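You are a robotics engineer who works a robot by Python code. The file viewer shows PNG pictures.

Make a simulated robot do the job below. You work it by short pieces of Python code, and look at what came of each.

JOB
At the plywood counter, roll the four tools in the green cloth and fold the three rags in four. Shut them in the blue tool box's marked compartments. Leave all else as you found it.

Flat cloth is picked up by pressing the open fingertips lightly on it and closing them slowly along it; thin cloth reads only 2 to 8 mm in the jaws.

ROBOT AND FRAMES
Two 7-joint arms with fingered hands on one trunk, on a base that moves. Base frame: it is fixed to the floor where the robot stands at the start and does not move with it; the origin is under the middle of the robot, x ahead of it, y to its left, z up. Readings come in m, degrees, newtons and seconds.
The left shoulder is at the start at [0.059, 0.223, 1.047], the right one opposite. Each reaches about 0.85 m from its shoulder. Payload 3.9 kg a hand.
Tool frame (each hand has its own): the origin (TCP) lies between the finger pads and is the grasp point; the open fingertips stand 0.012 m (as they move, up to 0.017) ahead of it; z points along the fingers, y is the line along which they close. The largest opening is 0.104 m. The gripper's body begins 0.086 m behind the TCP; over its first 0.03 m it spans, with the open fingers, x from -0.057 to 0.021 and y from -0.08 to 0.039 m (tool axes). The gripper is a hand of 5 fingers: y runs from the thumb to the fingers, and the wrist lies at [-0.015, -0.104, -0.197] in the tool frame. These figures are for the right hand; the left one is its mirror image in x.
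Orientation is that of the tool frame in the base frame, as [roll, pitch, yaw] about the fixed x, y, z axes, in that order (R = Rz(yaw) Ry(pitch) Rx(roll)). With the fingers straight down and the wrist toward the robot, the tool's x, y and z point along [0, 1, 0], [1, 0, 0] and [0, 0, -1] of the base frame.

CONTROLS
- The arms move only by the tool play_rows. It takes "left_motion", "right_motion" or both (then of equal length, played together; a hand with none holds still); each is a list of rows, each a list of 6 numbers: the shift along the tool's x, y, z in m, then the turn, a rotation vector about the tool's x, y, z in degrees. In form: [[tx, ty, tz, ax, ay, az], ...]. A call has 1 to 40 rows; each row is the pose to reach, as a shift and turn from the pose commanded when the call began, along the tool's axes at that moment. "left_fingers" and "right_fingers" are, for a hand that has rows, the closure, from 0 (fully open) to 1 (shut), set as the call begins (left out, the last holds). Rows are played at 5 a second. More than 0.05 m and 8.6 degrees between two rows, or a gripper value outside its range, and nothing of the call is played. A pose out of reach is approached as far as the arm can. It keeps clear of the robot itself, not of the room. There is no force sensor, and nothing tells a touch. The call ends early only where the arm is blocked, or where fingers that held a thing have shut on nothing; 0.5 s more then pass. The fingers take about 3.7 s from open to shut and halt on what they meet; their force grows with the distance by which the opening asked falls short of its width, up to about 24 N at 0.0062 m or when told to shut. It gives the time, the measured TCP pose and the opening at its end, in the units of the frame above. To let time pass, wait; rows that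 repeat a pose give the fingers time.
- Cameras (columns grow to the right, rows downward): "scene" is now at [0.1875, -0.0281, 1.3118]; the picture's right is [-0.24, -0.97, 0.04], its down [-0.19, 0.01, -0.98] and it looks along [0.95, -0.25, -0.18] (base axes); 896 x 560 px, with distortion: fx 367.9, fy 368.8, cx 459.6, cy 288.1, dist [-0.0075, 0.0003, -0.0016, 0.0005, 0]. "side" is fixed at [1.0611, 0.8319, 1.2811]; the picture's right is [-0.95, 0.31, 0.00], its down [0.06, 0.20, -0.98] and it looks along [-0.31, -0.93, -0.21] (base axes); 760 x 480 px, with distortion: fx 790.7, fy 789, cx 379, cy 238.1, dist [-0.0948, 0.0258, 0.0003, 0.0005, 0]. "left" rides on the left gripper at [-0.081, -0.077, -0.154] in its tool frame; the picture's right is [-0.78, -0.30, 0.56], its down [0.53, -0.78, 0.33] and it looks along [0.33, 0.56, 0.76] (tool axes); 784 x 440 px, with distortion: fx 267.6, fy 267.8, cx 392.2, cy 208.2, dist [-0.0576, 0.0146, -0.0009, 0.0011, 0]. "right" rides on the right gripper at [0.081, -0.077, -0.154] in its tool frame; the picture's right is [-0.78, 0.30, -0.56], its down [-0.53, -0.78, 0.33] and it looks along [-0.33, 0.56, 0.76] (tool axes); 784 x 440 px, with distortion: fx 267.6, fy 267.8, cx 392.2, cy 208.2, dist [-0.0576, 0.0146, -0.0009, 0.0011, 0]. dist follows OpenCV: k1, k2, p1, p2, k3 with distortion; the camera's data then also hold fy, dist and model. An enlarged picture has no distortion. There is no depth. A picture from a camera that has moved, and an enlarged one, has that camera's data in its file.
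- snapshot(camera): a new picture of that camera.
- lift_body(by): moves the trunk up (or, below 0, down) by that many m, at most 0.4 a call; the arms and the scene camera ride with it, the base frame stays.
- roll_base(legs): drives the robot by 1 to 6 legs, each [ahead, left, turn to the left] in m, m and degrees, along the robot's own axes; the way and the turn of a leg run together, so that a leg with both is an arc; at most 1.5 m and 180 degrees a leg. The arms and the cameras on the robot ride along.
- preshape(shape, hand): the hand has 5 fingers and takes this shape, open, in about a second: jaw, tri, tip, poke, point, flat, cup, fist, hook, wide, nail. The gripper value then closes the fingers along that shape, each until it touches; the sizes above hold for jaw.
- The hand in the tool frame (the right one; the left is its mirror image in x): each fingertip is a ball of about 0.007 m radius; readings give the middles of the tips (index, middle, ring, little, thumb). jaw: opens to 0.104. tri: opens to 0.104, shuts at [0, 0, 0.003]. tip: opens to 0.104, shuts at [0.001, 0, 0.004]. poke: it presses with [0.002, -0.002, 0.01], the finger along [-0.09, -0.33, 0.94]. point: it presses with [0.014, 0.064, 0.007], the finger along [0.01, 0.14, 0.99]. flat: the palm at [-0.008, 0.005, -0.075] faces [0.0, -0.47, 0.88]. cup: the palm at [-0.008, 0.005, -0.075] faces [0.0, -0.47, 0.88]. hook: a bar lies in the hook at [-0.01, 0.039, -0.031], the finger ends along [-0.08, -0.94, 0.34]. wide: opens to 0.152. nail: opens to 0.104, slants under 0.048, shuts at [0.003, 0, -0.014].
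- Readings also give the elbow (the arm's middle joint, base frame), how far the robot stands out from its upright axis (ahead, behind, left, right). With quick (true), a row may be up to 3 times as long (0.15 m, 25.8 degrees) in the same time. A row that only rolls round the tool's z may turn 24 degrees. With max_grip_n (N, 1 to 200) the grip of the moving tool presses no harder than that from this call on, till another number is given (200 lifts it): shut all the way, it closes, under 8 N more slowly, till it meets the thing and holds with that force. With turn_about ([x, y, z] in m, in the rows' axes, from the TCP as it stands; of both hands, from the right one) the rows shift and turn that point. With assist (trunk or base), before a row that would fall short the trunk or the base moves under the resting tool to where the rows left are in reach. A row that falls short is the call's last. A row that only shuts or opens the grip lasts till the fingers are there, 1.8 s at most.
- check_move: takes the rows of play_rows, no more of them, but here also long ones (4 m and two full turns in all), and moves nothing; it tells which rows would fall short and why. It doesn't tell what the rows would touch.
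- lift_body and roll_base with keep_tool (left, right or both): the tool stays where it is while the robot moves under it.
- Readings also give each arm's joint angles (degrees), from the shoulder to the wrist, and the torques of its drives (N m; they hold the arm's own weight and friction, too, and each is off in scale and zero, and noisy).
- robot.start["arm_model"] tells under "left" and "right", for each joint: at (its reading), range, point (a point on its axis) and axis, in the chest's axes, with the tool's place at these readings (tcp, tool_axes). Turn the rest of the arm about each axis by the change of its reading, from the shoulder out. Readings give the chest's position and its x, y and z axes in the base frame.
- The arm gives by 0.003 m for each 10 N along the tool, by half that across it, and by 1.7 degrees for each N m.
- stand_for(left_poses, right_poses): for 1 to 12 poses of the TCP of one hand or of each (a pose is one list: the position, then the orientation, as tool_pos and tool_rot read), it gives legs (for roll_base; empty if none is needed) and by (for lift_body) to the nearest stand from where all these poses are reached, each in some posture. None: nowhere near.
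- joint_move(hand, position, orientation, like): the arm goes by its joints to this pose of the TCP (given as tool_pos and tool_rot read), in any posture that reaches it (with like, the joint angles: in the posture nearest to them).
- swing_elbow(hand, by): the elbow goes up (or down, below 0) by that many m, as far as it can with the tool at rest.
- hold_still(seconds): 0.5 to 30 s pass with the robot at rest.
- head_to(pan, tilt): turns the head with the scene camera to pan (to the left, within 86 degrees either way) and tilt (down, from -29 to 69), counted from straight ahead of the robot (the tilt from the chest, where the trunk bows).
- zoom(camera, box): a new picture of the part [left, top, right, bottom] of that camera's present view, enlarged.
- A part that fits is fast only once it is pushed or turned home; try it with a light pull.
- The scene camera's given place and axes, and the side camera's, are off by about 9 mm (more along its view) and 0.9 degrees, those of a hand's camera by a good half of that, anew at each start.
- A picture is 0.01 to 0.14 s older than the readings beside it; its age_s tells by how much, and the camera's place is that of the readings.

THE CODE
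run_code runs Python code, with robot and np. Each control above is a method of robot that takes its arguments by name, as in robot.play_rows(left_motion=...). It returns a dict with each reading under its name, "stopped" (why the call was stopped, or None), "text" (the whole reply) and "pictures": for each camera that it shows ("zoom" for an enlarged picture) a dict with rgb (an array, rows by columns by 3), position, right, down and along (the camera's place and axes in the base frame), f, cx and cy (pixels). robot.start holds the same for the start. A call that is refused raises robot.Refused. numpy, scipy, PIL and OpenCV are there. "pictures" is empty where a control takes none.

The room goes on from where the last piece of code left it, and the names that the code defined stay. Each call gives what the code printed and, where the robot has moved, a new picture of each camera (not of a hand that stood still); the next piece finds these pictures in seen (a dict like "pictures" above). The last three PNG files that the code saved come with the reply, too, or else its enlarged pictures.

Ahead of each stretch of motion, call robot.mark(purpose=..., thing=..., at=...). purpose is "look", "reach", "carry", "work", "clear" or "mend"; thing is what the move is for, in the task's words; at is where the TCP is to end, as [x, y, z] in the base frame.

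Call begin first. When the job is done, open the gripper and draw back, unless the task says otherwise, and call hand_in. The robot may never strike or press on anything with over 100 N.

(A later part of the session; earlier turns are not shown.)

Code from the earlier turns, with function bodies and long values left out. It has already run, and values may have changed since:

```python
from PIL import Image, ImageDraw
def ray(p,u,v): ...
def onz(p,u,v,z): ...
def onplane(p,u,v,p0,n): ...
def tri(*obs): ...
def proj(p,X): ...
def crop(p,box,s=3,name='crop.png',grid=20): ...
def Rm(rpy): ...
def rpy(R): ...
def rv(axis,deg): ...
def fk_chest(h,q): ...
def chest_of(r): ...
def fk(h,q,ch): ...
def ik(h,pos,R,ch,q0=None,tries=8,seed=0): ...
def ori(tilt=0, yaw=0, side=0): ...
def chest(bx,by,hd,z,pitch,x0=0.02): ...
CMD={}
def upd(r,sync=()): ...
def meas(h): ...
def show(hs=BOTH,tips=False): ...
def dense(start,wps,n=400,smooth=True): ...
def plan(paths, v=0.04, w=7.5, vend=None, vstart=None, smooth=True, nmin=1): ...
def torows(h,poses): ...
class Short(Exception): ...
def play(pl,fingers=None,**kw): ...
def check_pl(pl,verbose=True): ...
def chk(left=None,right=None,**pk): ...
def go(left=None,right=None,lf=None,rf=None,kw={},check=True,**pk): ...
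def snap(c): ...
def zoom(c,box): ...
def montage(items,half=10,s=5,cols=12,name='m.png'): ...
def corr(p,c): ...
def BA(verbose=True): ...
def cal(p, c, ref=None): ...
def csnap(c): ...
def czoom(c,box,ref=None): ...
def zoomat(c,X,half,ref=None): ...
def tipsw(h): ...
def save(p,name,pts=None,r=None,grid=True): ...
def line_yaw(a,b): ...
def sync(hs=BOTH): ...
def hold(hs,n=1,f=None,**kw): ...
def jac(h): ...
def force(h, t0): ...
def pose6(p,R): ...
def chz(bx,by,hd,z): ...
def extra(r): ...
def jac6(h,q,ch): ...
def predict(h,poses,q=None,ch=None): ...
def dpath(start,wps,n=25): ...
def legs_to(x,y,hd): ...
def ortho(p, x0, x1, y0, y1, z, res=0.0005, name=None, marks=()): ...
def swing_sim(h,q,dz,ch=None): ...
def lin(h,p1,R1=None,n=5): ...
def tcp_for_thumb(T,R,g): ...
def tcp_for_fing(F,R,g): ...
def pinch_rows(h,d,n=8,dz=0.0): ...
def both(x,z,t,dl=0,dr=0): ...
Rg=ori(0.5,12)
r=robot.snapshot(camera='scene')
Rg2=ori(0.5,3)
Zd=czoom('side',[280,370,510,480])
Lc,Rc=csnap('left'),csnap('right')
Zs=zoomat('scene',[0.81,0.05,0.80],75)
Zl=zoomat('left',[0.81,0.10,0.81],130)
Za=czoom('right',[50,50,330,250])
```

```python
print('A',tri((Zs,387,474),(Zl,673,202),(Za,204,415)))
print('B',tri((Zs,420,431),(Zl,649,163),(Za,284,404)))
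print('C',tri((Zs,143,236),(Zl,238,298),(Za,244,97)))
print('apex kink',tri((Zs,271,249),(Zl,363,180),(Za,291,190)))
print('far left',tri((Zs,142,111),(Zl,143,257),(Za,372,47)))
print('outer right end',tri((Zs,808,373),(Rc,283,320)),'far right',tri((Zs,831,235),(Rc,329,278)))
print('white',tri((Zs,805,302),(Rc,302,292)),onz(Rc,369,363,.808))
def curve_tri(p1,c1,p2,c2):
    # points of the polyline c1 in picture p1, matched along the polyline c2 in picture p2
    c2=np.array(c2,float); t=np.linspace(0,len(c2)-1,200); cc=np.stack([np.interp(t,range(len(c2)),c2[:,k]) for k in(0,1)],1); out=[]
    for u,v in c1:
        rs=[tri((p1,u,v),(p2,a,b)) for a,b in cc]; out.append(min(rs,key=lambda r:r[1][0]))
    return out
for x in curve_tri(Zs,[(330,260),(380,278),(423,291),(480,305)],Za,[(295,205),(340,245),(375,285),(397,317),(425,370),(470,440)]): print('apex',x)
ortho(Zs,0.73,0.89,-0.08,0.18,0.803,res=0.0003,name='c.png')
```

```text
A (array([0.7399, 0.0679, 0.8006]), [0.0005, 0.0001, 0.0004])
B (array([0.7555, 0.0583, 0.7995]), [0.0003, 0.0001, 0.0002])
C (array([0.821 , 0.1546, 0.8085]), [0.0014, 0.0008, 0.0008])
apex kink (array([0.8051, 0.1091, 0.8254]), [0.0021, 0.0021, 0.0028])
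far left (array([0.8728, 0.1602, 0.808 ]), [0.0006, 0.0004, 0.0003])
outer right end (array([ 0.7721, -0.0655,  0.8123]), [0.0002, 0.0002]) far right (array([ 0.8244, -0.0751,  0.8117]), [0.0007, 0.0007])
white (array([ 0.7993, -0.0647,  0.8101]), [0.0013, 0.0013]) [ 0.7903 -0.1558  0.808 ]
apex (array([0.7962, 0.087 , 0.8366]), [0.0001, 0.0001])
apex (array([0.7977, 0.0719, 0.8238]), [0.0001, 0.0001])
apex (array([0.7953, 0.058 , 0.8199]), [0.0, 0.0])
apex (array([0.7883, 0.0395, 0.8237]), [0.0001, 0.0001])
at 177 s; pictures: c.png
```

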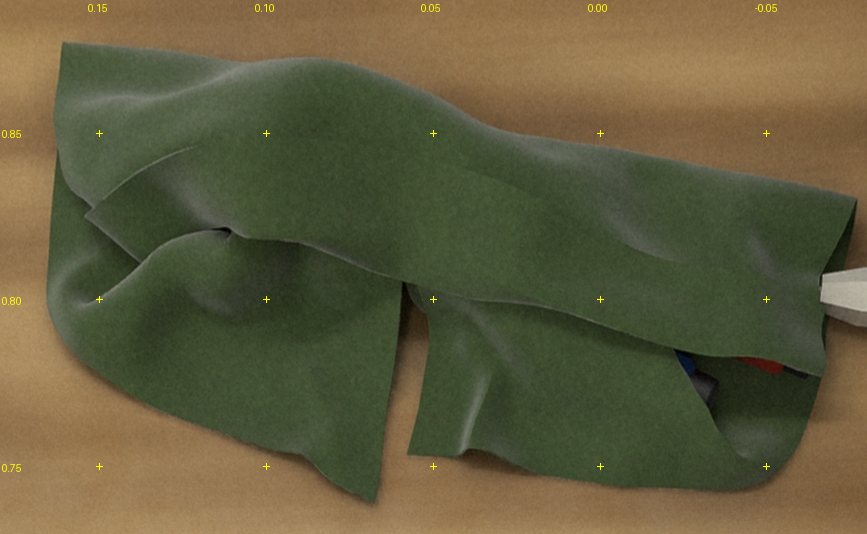

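```python
robot.mark(purpose='mend',thing='green cloth, left corner',at=[0.767,0.082,0.809])
RL_=ori(-2,-15)
go(left=[([0.755,0.14,0.885],RL_),([0.766,0.083,0.85],RL_),([0.766,0.083,0.8092],RL_)],right=[([0.76,-0.19,0.90],ori(0,20))],lf=0.68,rf=0.68,v=0.025,vend=0.003)
show(('left',),True)
play({'left':pinch_rows('left',0.015,n=7)},{'left':1},max_grip_n=20)
show(('left',),True)
go(left=[([0.775,0.085,0.83],RL_),([0.748,0.155,0.845],ori(-2,-45))],v=0.015,vstart=0.006)
Zs=zoomat('scene',[0.79,0.05,0.80],90); save(Zs,'b.png')
Za=zoomat('right',[0.78,0.04,0.81],130); save(Za,'c.png')
Zl=zoomat('left',[0.78,0.08,0.81],180); save(Zl,'a.png')
```

```text
t=181.4 stopped=None base=[0.366, 0.0157, 0.9] chest=[0.3354, 0.0185, 1.2364]
 left pos=[0.7658, 0.0823, 0.8128] rot=[178.4, -0.1, 75.0] gap=0.034 err=[-0.2 -0.7  3.6] 0.4deg q=[55.6, 34.4, -94.4, 111.4, 15.6, -66.8, 77.6] elbow=[0.601, 0.414, 1.075]
   tips=[[0.7878, 0.0702, 0.8091], [0.7919, 0.0866, 0.8092], [0.7958, 0.1025, 0.8135], [0.8016, 0.1165, 0.8256], [0.7423, 0.0899, 0.8088]] tq=[12.9, 1.93, 3.48, 1.87, -0.26, 0.17, 0.11]
t=183.8 stopped=None base=[0.366, 0.0156, 0.9] chest=[0.3354, 0.0181, 1.2364]
 left pos=[0.7804, 0.0772, 0.8131] rot=[178.0, -0.1, 75.0] gap=0.0 err=[-0.1 -1.9  3.9] 0.1deg q=[56.2, 33.1, -93.7, 108.8, 16.6, -65.5, 76.5] elbow=[0.606, 0.408, 1.075]
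   tips=[[0.7796, 0.072, 0.8099], [0.7826, 0.0881, 0.8088], [0.7862, 0.1041, 0.8122], [0.7936, 0.1184, 0.8252], [0.7764, 0.0794, 0.809]] tq=[13.58, 2.04, 3.5, 0.01, -0.39, -0.09, 0.08]
at 186 s; pictures: scene, right, left, side, b.png, c.png, a.png
```

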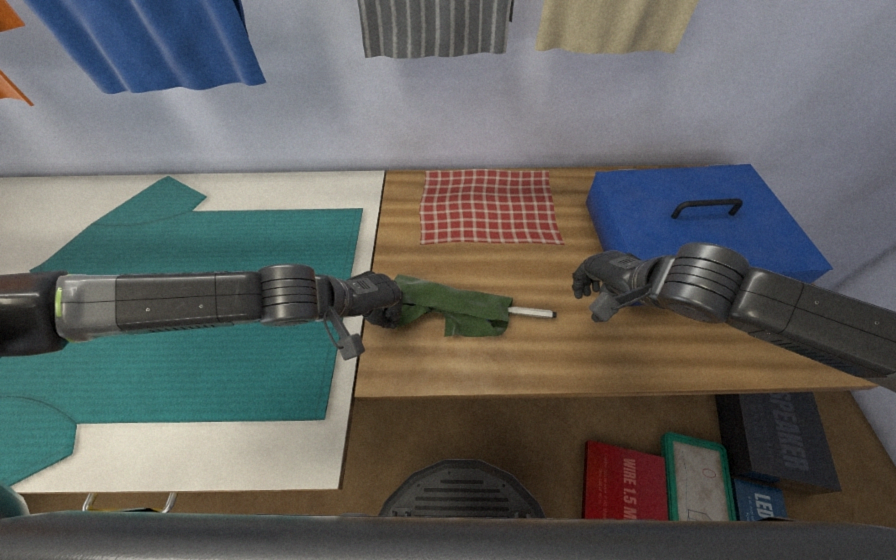

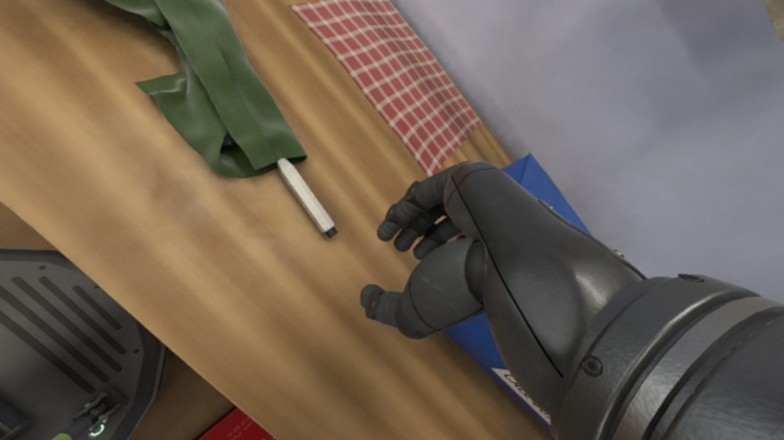

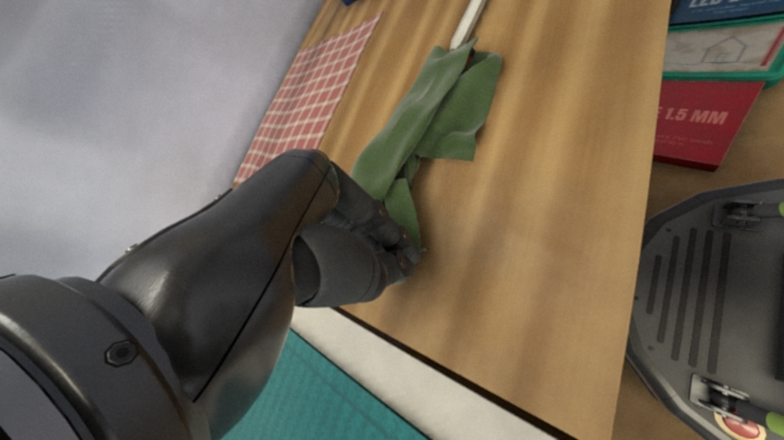

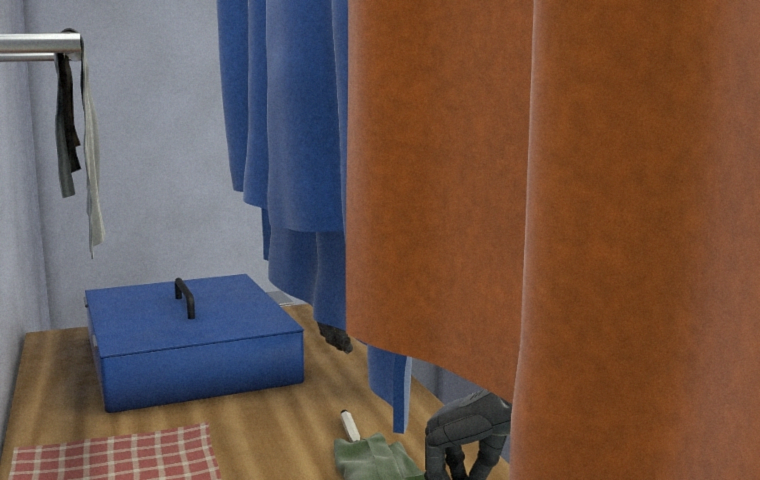

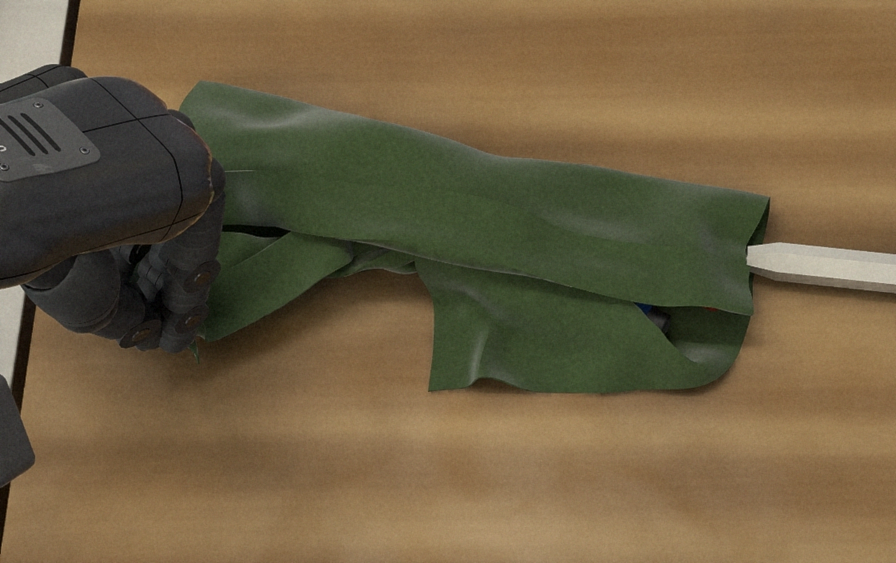

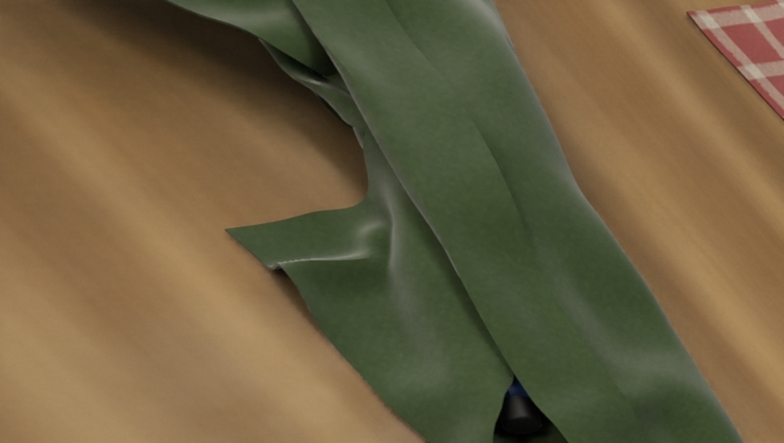

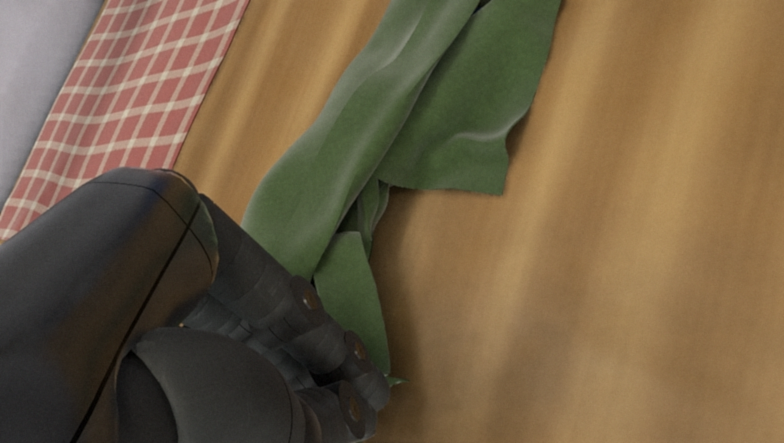

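```python
print('B',tri((Zs,429,391),(Zl,504,196),(Za,224,229)),'arch',tri((Zs,474,379),(Za,278,267)))
robot.mark(purpose='mend',thing='green cloth, right corner',at=[0.759,0.034,0.809])
RR_=ori(-2,-4)
ok=chk(right=[([0.757,-0.02,0.885],RR_),([0.759,0.033,0.85],RR_),([0.759,0.033,0.809],RR_)])
p,R_=CMD['left']; print('left camera',p+R_@[-0.081,-0.077,-0.154],'right camera',np.array([0.759,0.033,0.85])+RR_@[0.081,-0.077,-0.154])
```

```text
B (array([0.7418, 0.0575, 0.7993]), [0.001, 0.0012, 0.0005]) arch (array([0.7452, 0.0398, 0.8042]), [0.0005, 0.0005])
check 9 rows: every row is in reach
left camera [0.6325 0.1559 0.9962] right camera [0.6825 0.1195 1.0012]
at 186 s; pictures: scene, side
```

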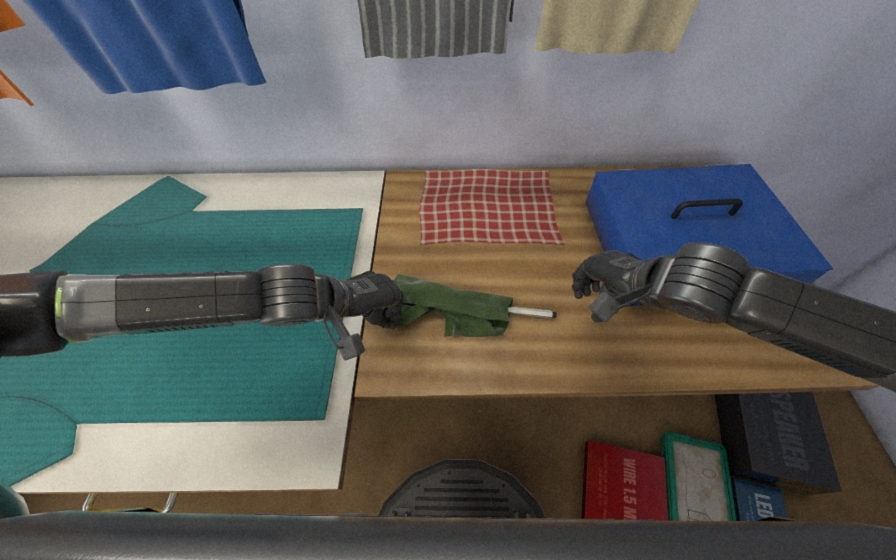

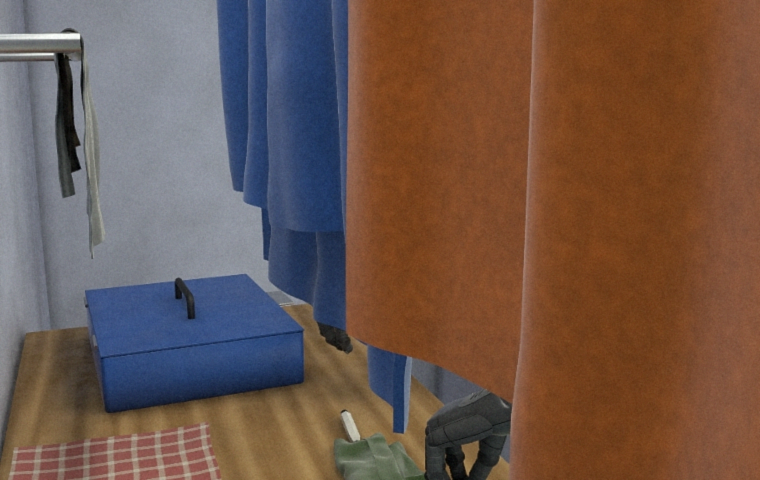

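```python
RR_=ori(-2,2)
go(right=[([0.757,-0.02,0.885],RR_),([0.7585,0.04,0.85],RR_),([0.7585,0.04,0.809],RR_)],left=[([0.745,0.178,0.845],ori(-2,-55))],rf=0.72,v=0.025,vend=0.003)
show(('right',),True)
play({'right':pinch_rows('right',0.013,n=6)},{'right':1},max_grip_n=20)
show(('right',),True)
go(right=[([0.768,0.038,0.83],RR_),([0.735,-0.03,0.845],ori(-2,40))],v=0.015,vstart=0.006)
Zs=zoomat('scene',[0.79,0.05,0.80],100); save(Zs,'b.png')
Za=zoomat('right',[0.76,0.02,0.82],160); save(Za,'c.png')
```

```text
t=190.3 stopped=None base=[0.366, 0.0157, 0.9] chest=[0.3362, 0.0207, 1.2361]
 right pos=[0.7595, 0.0435, 0.8114] rot=[178.0, -0.1, 91.8] gap=0.0259 err=[1.  3.5 2.4] 0.2deg q=[40.7, 16.3, -79.4, 103.7, 4.3, -87.1, 78.9] elbow=[0.589, -0.274, 0.995]
   tips=[[0.7784, 0.0498, 0.8077], [0.7796, 0.0328, 0.809], [0.7768, 0.0168, 0.812], [0.7788, 0.0014, 0.8235], [0.7466, 0.0433, 0.8102]] tq=[11.74, -1.23, 2.73, 1.74, -0.01, 0.13, 0.05]
t=192.6 stopped=None base=[0.366, 0.0157, 0.9] chest=[0.3361, 0.0205, 1.2362]
 right pos=[0.7718, 0.0438, 0.8116] rot=[177.8, -0.1, 91.8] gap=0.0056 err=[0.3 3.3 2.6] 0.3deg q=[41.4, 15.9, -78.6, 101.7, 5.0, -85.6, 78.0] elbow=[0.593, -0.271, 0.997]
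   tips=[[0.7825, 0.0512, 0.8088], [0.7812, 0.0329, 0.8091], [0.7785, 0.0173, 0.8111], [0.7804, 0.0016, 0.8237], [0.7697, 0.0433, 0.8111]] tq=[14.01, -1.31, 3.24, 1.88, -0.26, 0.14, 0.05]
at 196 s; pictures: scene, right, left, side, b.png, c.png
```

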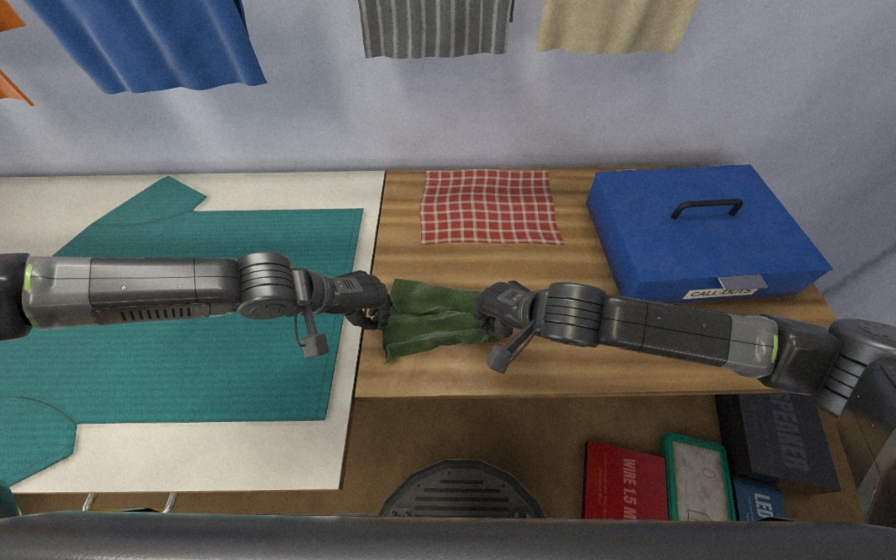

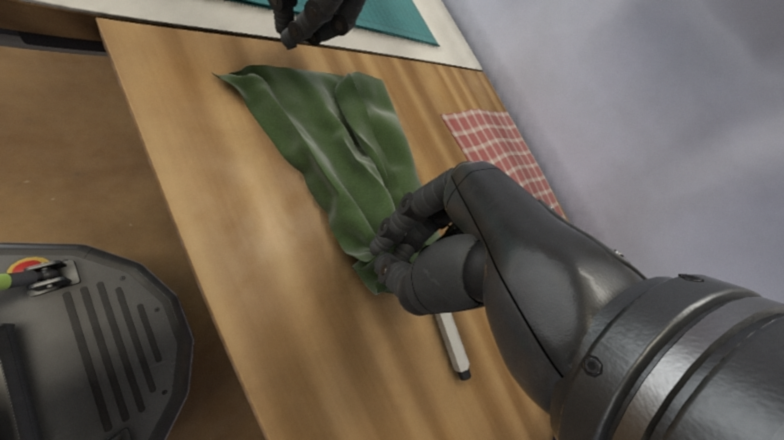

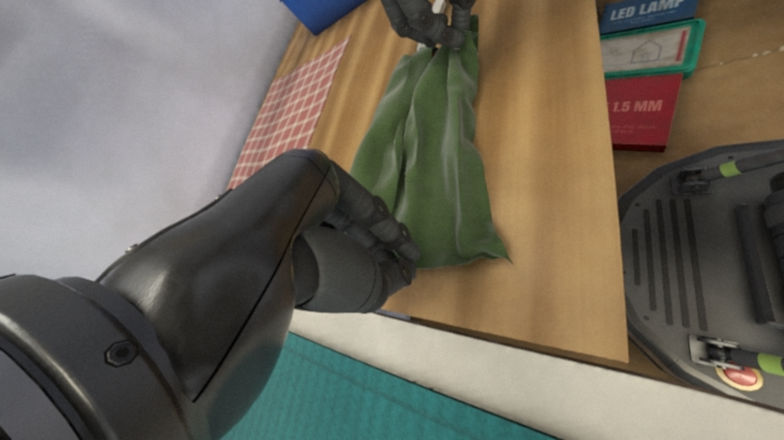

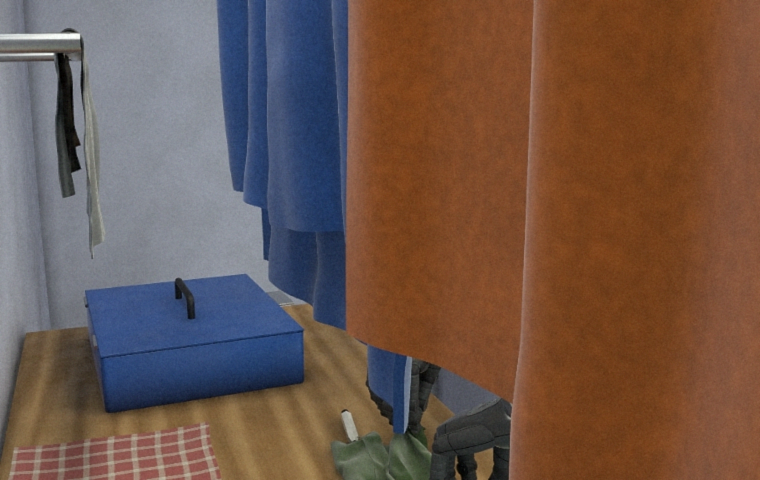

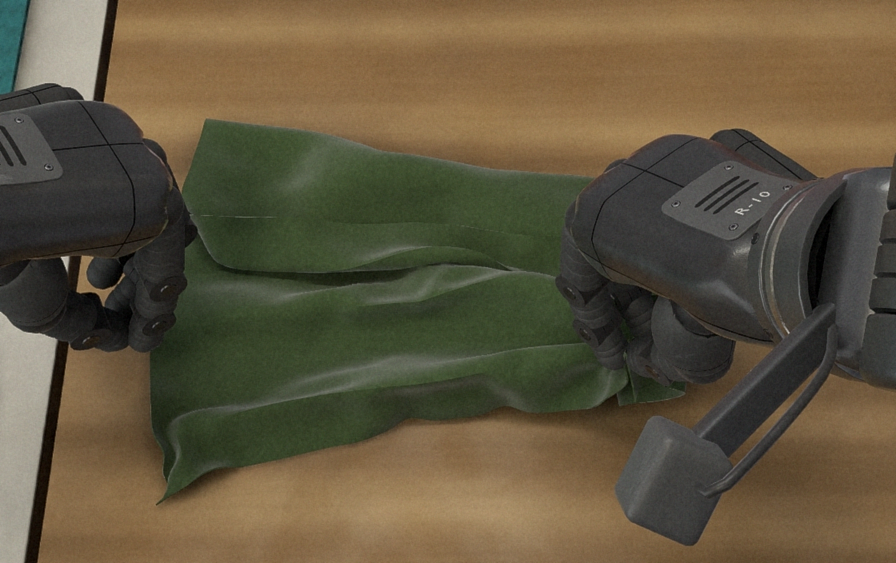

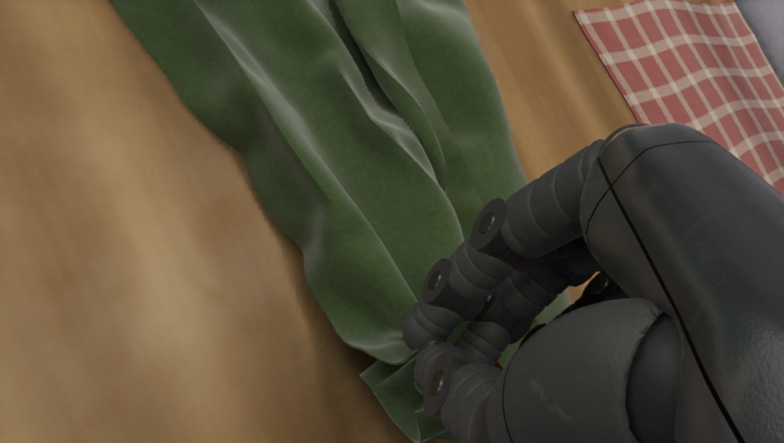

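```python
robot.mark(purpose='mend',thing='green cloth, right corner',at=[0.675,-0.07,0.825])
go(right=[([0.70,-0.06,0.84],ori(-2,55)),([0.672,-0.075,0.822],ori(-2,62))],left=[([0.70,0.20,0.865],ori(-2,-20))],lf=0.64,v=0.012,vstart=0.006,vend=0.005)
show(tips=True)
Zs=zoomat('scene',[0.77,0.04,0.80],110); save(Zs,'b.png')
Za=czoom('right',[180,20,560,400]); save(Za,'c.png')
Zl=czoom('left',[330,0,700,330]); save(Zl,'a.png')
```

```text
t=198.3 stopped=None base=[0.366, 0.0157, 0.9] chest=[0.3359, 0.0196, 1.2371]
 left pos=[0.6993, 0.2, 0.8647] rot=[177.8, 0.0, 70.0] gap=0.037 err=[-0.7  0.  -0.3] 0.2deg q=[58.8, 63.0, -97.7, 133.0, 15.7, -56.7, 71.6] elbow=[0.51, 0.528, 1.148]
   tips=[[0.7218, 0.1857, 0.8622], [0.7278, 0.201, 0.8612], [0.7331, 0.2161, 0.8664], [0.7394, 0.2309, 0.8782], [0.6738, 0.2088, 0.8605]] tq=[12.98, 3.74, 5.03, 3.78, -0.68, 0.23, 0.01]
 right pos=[0.6715, -0.0751, 0.8216] rot=[178.1, 0.0, 151.9] gap=0.0048 err=[-0.5 -0.1 -0.4] 0.1deg q=[51.9, 54.2, -93.1, 122.8, 37.6, -37.5, 21.6] elbow=[0.544, -0.455, 1.107]
   tips=[[0.6698, -0.064, 0.8191], [0.6857, -0.0724, 0.8191], [0.6972, -0.0839, 0.8221], [0.7114, -0.0911, 0.8337], [0.6712, -0.076, 0.8224]] tq=[13.48, 3.69, 4.33, 2.31, -0.14, 0.58, 0.08]
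at 199 s; pictures: scene, right, left, side, b.png, c.png, a.png
```

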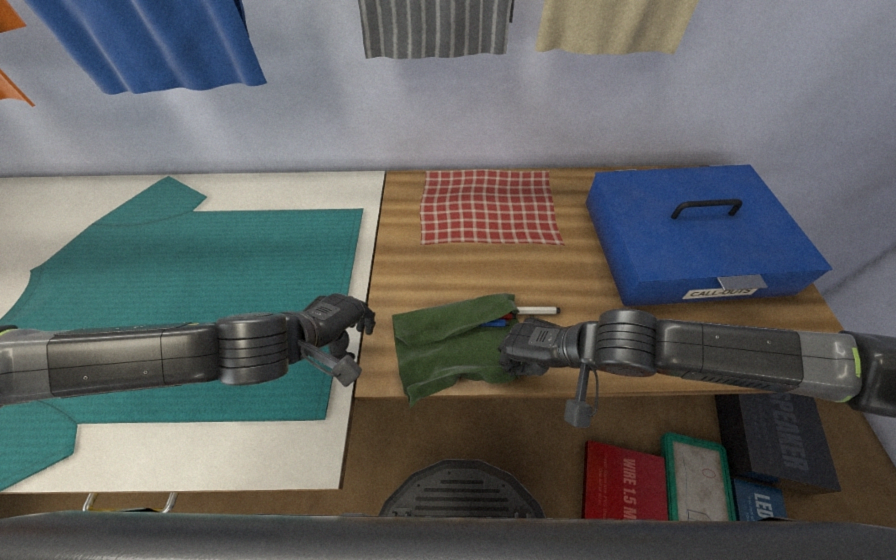

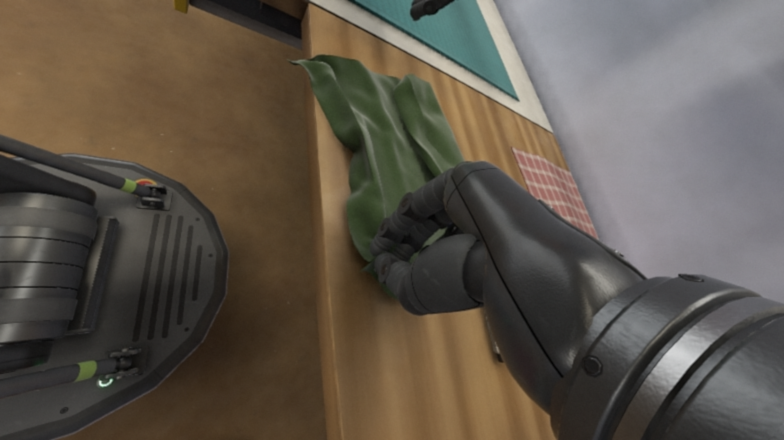

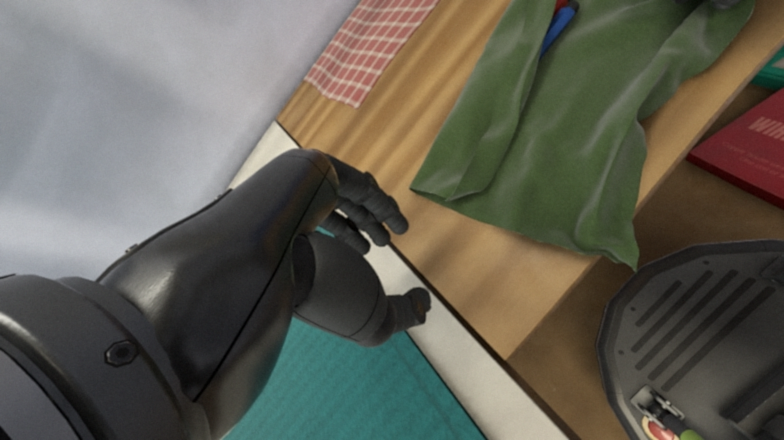

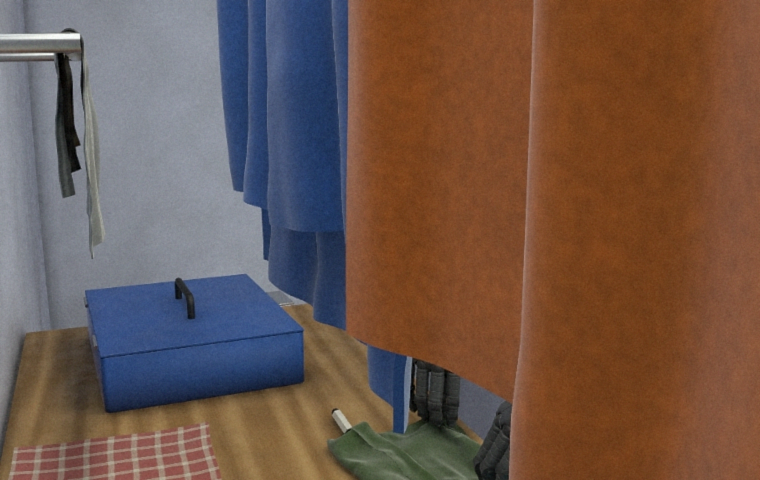

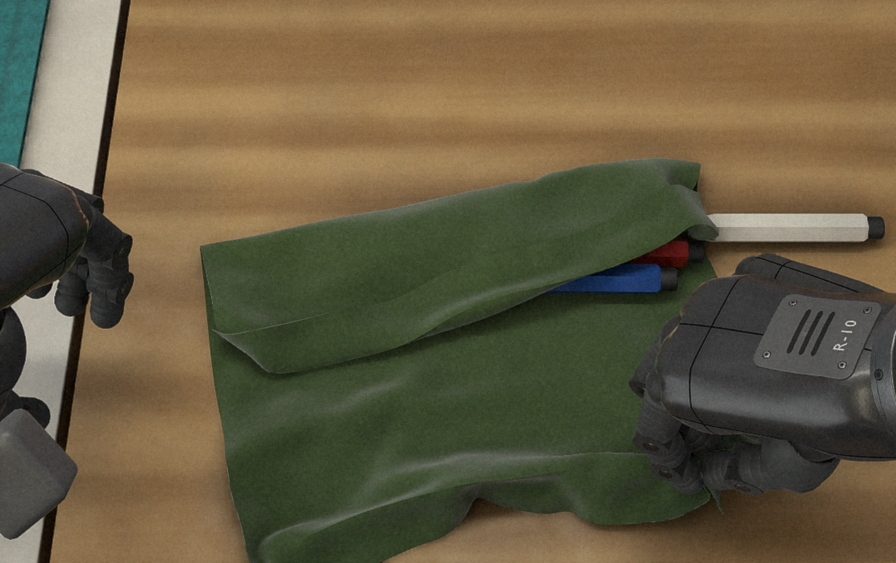

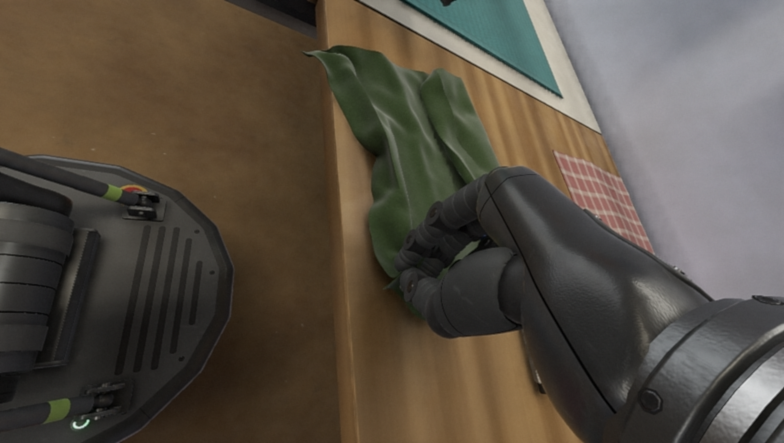

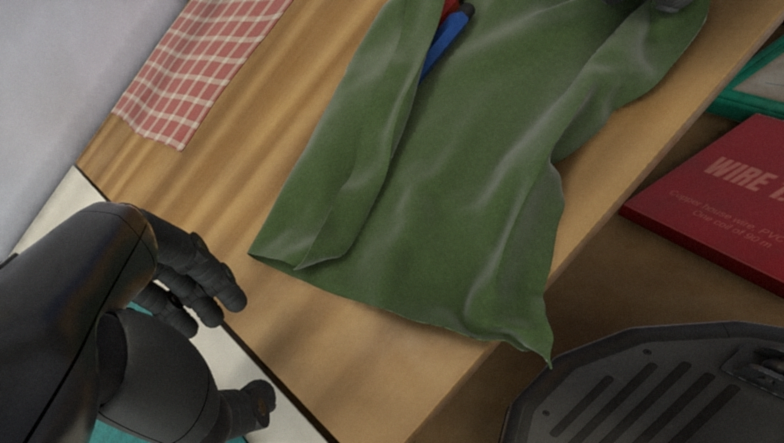

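```python
Zs=zoomat('scene',[0.72,0.04,0.80],110)
i1=ortho(Zs,0.59,0.87,-0.18,0.2,0.803); i2=ortho(Zl,0.59,0.87,-0.1,0.2,0.803)
im=Image.new('RGB',(i1.width+i2.width,i1.height)); im.paste(i1,(0,0)); im.paste(i2,(i1.width,0)); im.save('c.png')
print('A',tri((Zl,551,369),(Za,303,53)))
```

```text
A (array([0.6075, 0.1106, 0.7949]), [0.0017, 0.0017])
at 199 s; pictures: c.png
```

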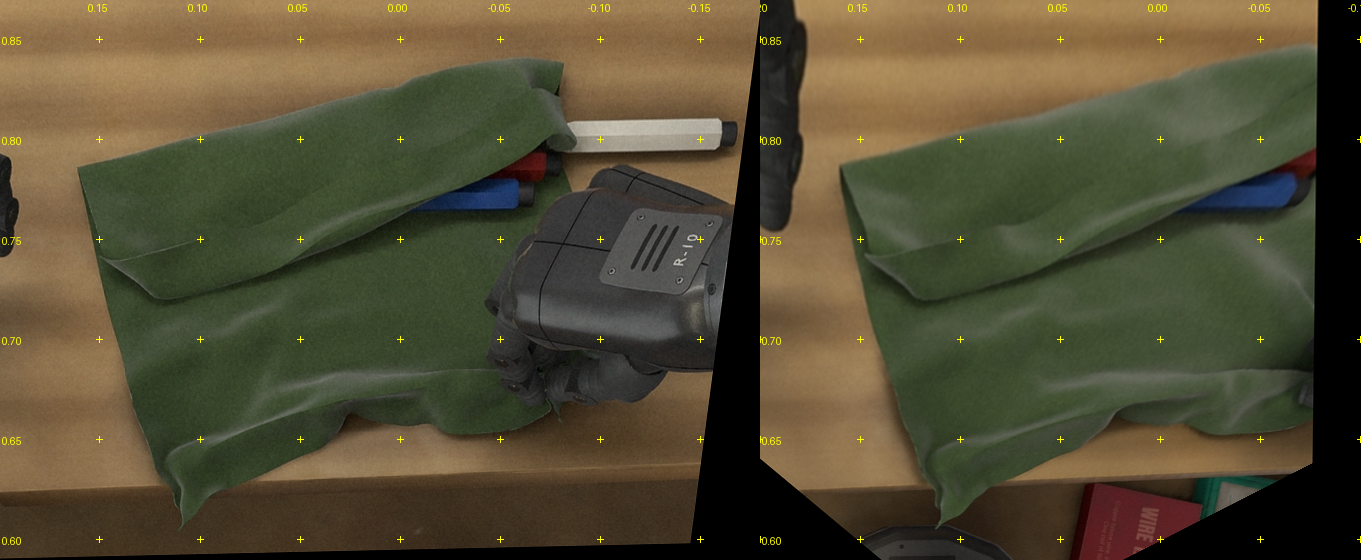

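```python
robot.mark(purpose='mend',thing='green cloth, left corner',at=[0.665,0.099,0.809])
RL_=ori(-2,4)
go(left=[([0.655,0.12,0.855],RL_),([0.648,0.097,0.835],RL_),([0.648,0.097,0.8095],RL_)],lf=0.59,v=0.02,vend=0.003)
show(('left',),True)
play({'left':pinch_rows('left',0.02,n=8)},{'left':1},max_grip_n=200)
show(('left',),True)
go(left=[([0.675,0.098,0.845],RL_)],right=[([0.683,-0.085,0.845],ori(-2,58))],v=0.012,vstart=0.005)
show()
Zl=zoomat('left',CMD['left'][0]+[0,-0.03,-0.01],150); save(Zl,'a.png')
```

```text
t=200.7 stopped=None base=[0.366, 0.0157, 0.9] chest=[0.3354, 0.0186, 1.2367]
 left pos=[0.6481, 0.0967, 0.8113] rot=[177.5, 0.0, 94.1] gap=0.0414 err=[ 0.1 -0.3  1.8] 0.5deg q=[43.4, 32.6, -98.7, 127.4, -0.9, -96.8, 99.9] elbow=[0.564, 0.405, 1.025]
   tips=[[0.6769, 0.0924, 0.8093], [0.6752, 0.1089, 0.8079], [0.6756, 0.1252, 0.8131], [0.6754, 0.1417, 0.8248], [0.6191, 0.0945, 0.8073]] tq=[8.44, 1.26, 2.86, 4.05, -0.04, 0.02, 0.05]
t=203.2 stopped=None base=[0.3657, 0.0157, 0.9] chest=[0.3316, 0.0183, 1.2366]
 left pos=[0.6574, 0.0958, 0.8114] rot=[179.1, 0.1, 93.8] gap=0.0 err=[-10.6  -2.6   1.9] 1.1deg q=[44.4, 32.9, -96.6, 125.9, 2.9, -94.4, 98.2] elbow=[0.567, 0.407, 1.03]
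   tips=[[0.6485, 0.0905, 0.8126], [0.6505, 0.1051, 0.8115], [0.6545, 0.1234, 0.8112], [0.6564, 0.139, 0.8228], [0.6342, 0.0951, 0.8083]] tq=[19.94, 3.5, 6.72, -3.53, -3.15, -0.41, 0.03]
t=204.9 stopped=None base=[0.366, 0.0157, 0.9] chest=[0.336, 0.0186, 1.2366]
 left pos=[0.6745, 0.0975, 0.8449] rot=[177.9, -0.1, 94.1] gap=0.0 err=[-0.5 -0.5 -0.1] 0.2deg q=[47.9, 33.0, -94.2, 129.3, 6.3, -98.0, 96.7] elbow=[0.58, 0.407, 1.043]
 right pos=[0.682, -0.0847, 0.8446] rot=[177.9, -0.1, 147.9] gap=0.0044 err=[-1.   0.3 -0.4] 0.2deg q=[53.2, 56.5, -90.6, 125.5, 38.7, -40.2, 24.8] elbow=[0.539, -0.463, 1.117]
at 205 s; pictures: scene, right, left, side, a.png
```

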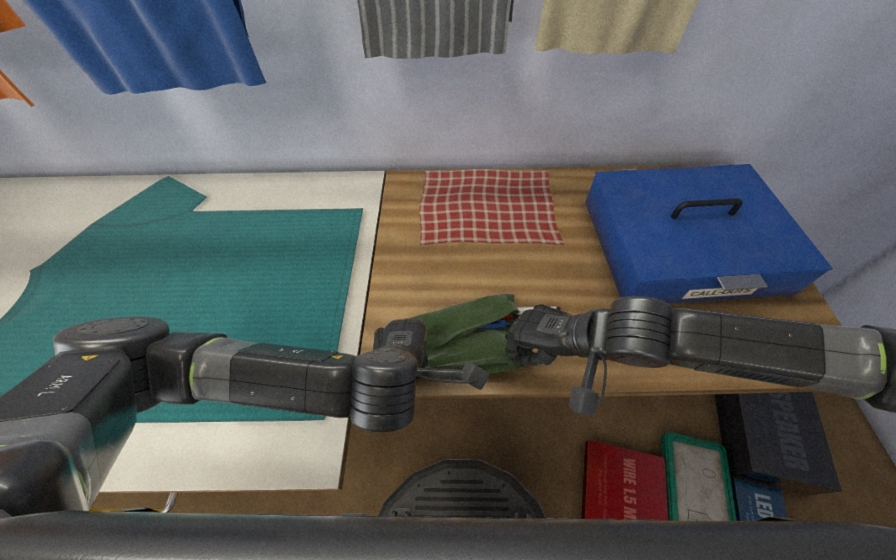

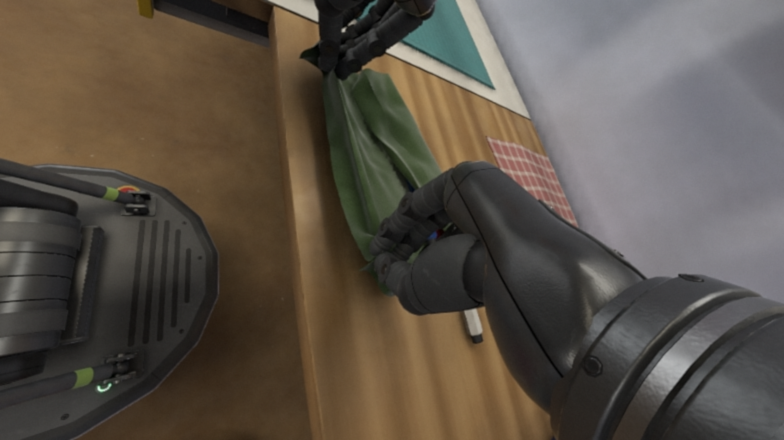

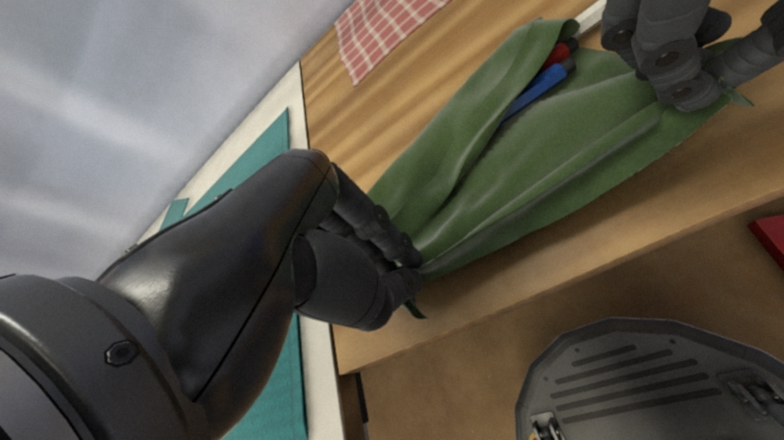

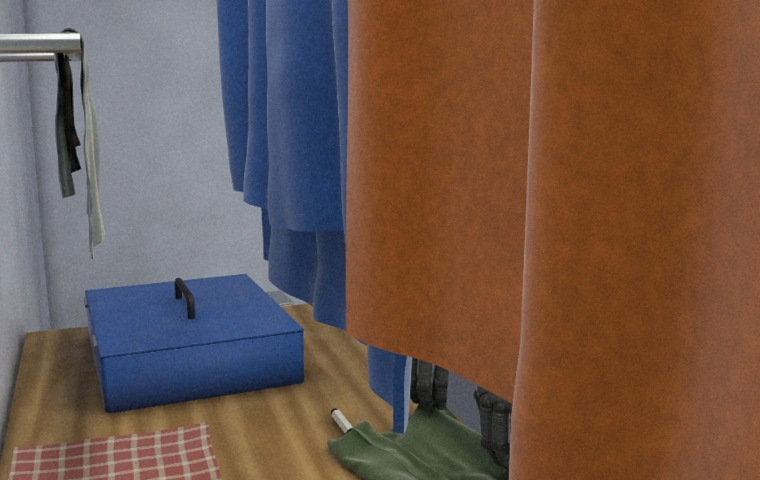

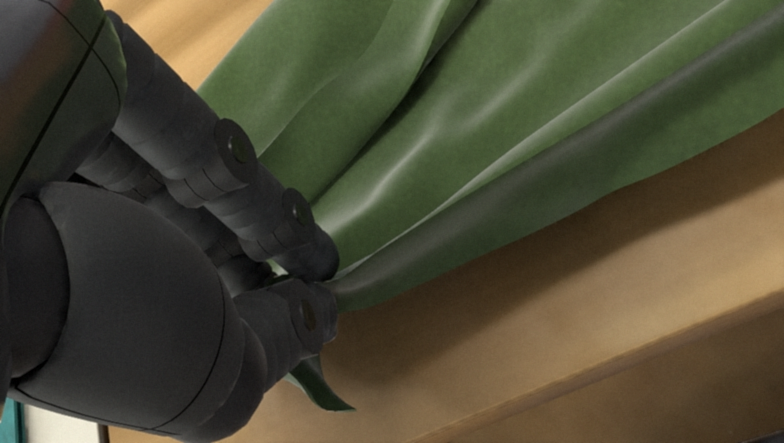

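```python
robot.mark(purpose='mend',thing='green cloth, emptied to lay it flat',at=[0.77,-0.27,1.08])
def pair(x,y,z,half=0.093,yl=4,yr=58,t=-2,ang=0):
    d=np.array([-np.sin(np.radians(ang)),np.cos(np.radians(ang)),0])*half; c=np.array([x,y,z])
    return (c+d,ori(t,yl)),(c-d,ori(t,yr))
pts=[pair(0.70,-0.08,0.87),pair(0.725,-0.165,0.92),pair(0.755,-0.175,0.98)]
go(left=[a for a,b in pts],right=[b for a,b in pts],v=0.018,vstart=0.008,vend=0.01)
show()
Zd=czoom('side',[260,300,520,480]); save(Zd,'a.png')
```

```text
t=209.5 stopped=None base=[0.366, 0.0157, 0.9] chest=[0.3367, 0.0166, 1.236]
 left pos=[0.7547, -0.0814, 0.9789] rot=[177.9, -0.1, 94.1] gap=0.0 err=[-0.3  0.6 -1.1] 0.2deg q=[66.4, -0.9, -80.9, 104.3, 27.8, -109.7, 91.5] elbow=[0.673, 0.222, 1.106]
 right pos=[0.7548, -0.2677, 0.9794] rot=[177.9, -0.1, 147.9] gap=0.0011 err=[-0.2  0.3 -0.6] 0.2deg q=[74.6, 81.1, -84.5, 114.9, 103.2, -46.9, -31.9] elbow=[0.451, -0.523, 1.219]
at 209 s; pictures: scene, right, left, side, a.png
```

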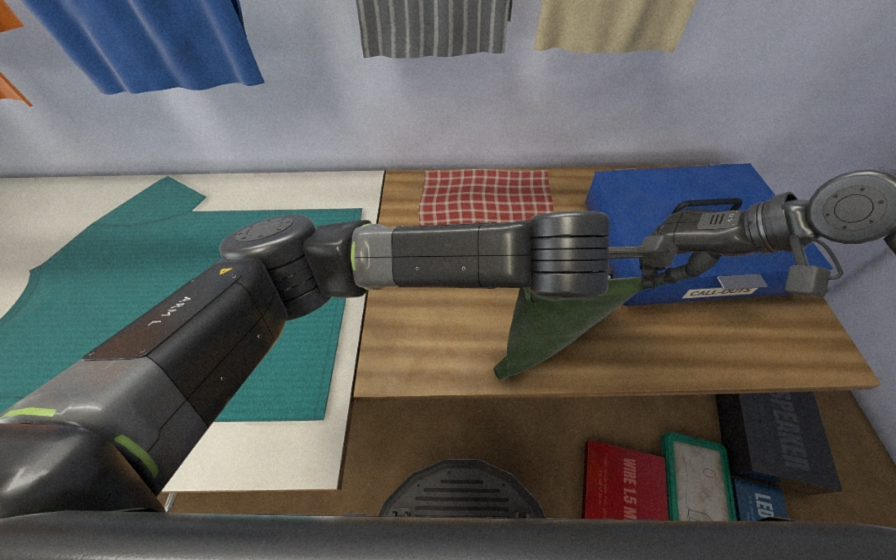

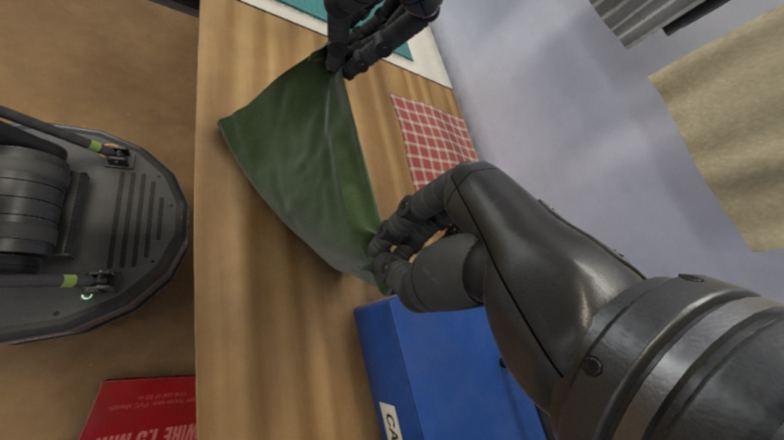

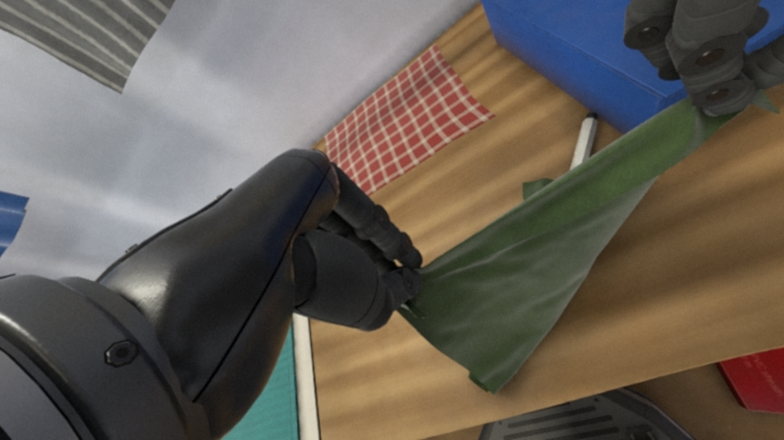

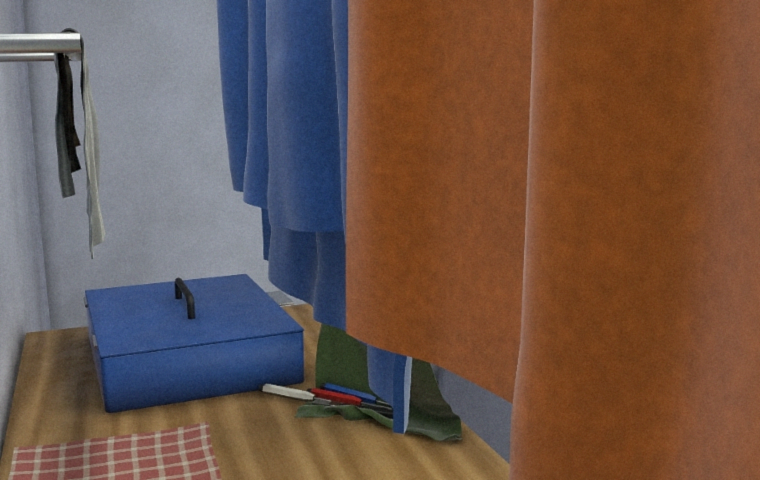

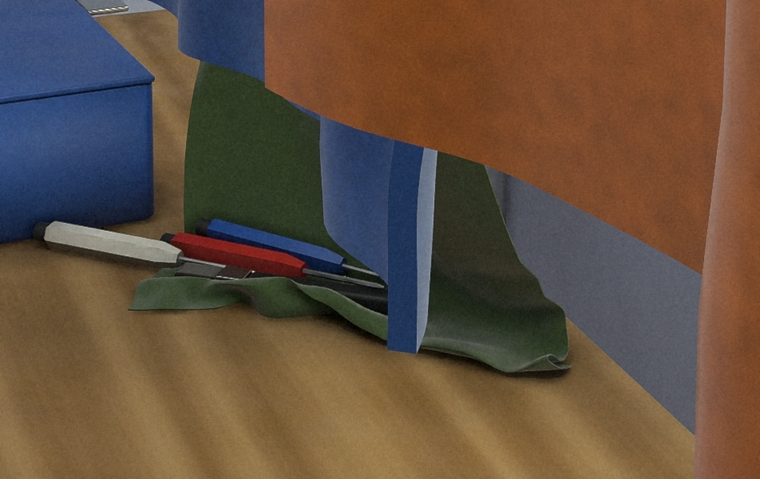

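```python
pts=[pair(0.772,-0.175,1.04,ang=12,yl=10,yr=62),pair(0.765,-0.175,1.105,ang=12,yl=10,yr=62)]
go(left=[a for a,b in pts],right=[b for a,b in pts],v=0.009,vstart=0.008,vend=0.008)
show()
Zd=czoom('side',[240,300,500,480]); save(Zd,'a.png')
```

```text
t=213.2 stopped=None base=[0.366, 0.0157, 0.9] chest=[0.3368, 0.0164, 1.2368]
 left pos=[0.7455, -0.0841, 1.1041] rot=[178.0, -0.2, 100.1] gap=0.0 err=[-0.2 -0.1 -0.9] 0.2deg q=[99.0, -3.0, -85.9, 103.0, 62.8, -107.3, 109.6] elbow=[0.695, 0.21, 1.287]
 right pos=[0.7836, -0.2659, 1.1038] rot=[177.9, -0.2, 151.8] gap=0.0011 err=[-0.7  0.1 -1.2] 0.3deg q=[90.6, 75.4, -78.9, 107.4, 112.8, -66.6, -30.9] elbow=[0.484, -0.514, 1.241]
at 214 s; pictures: scene, right, left, side, a.png
```

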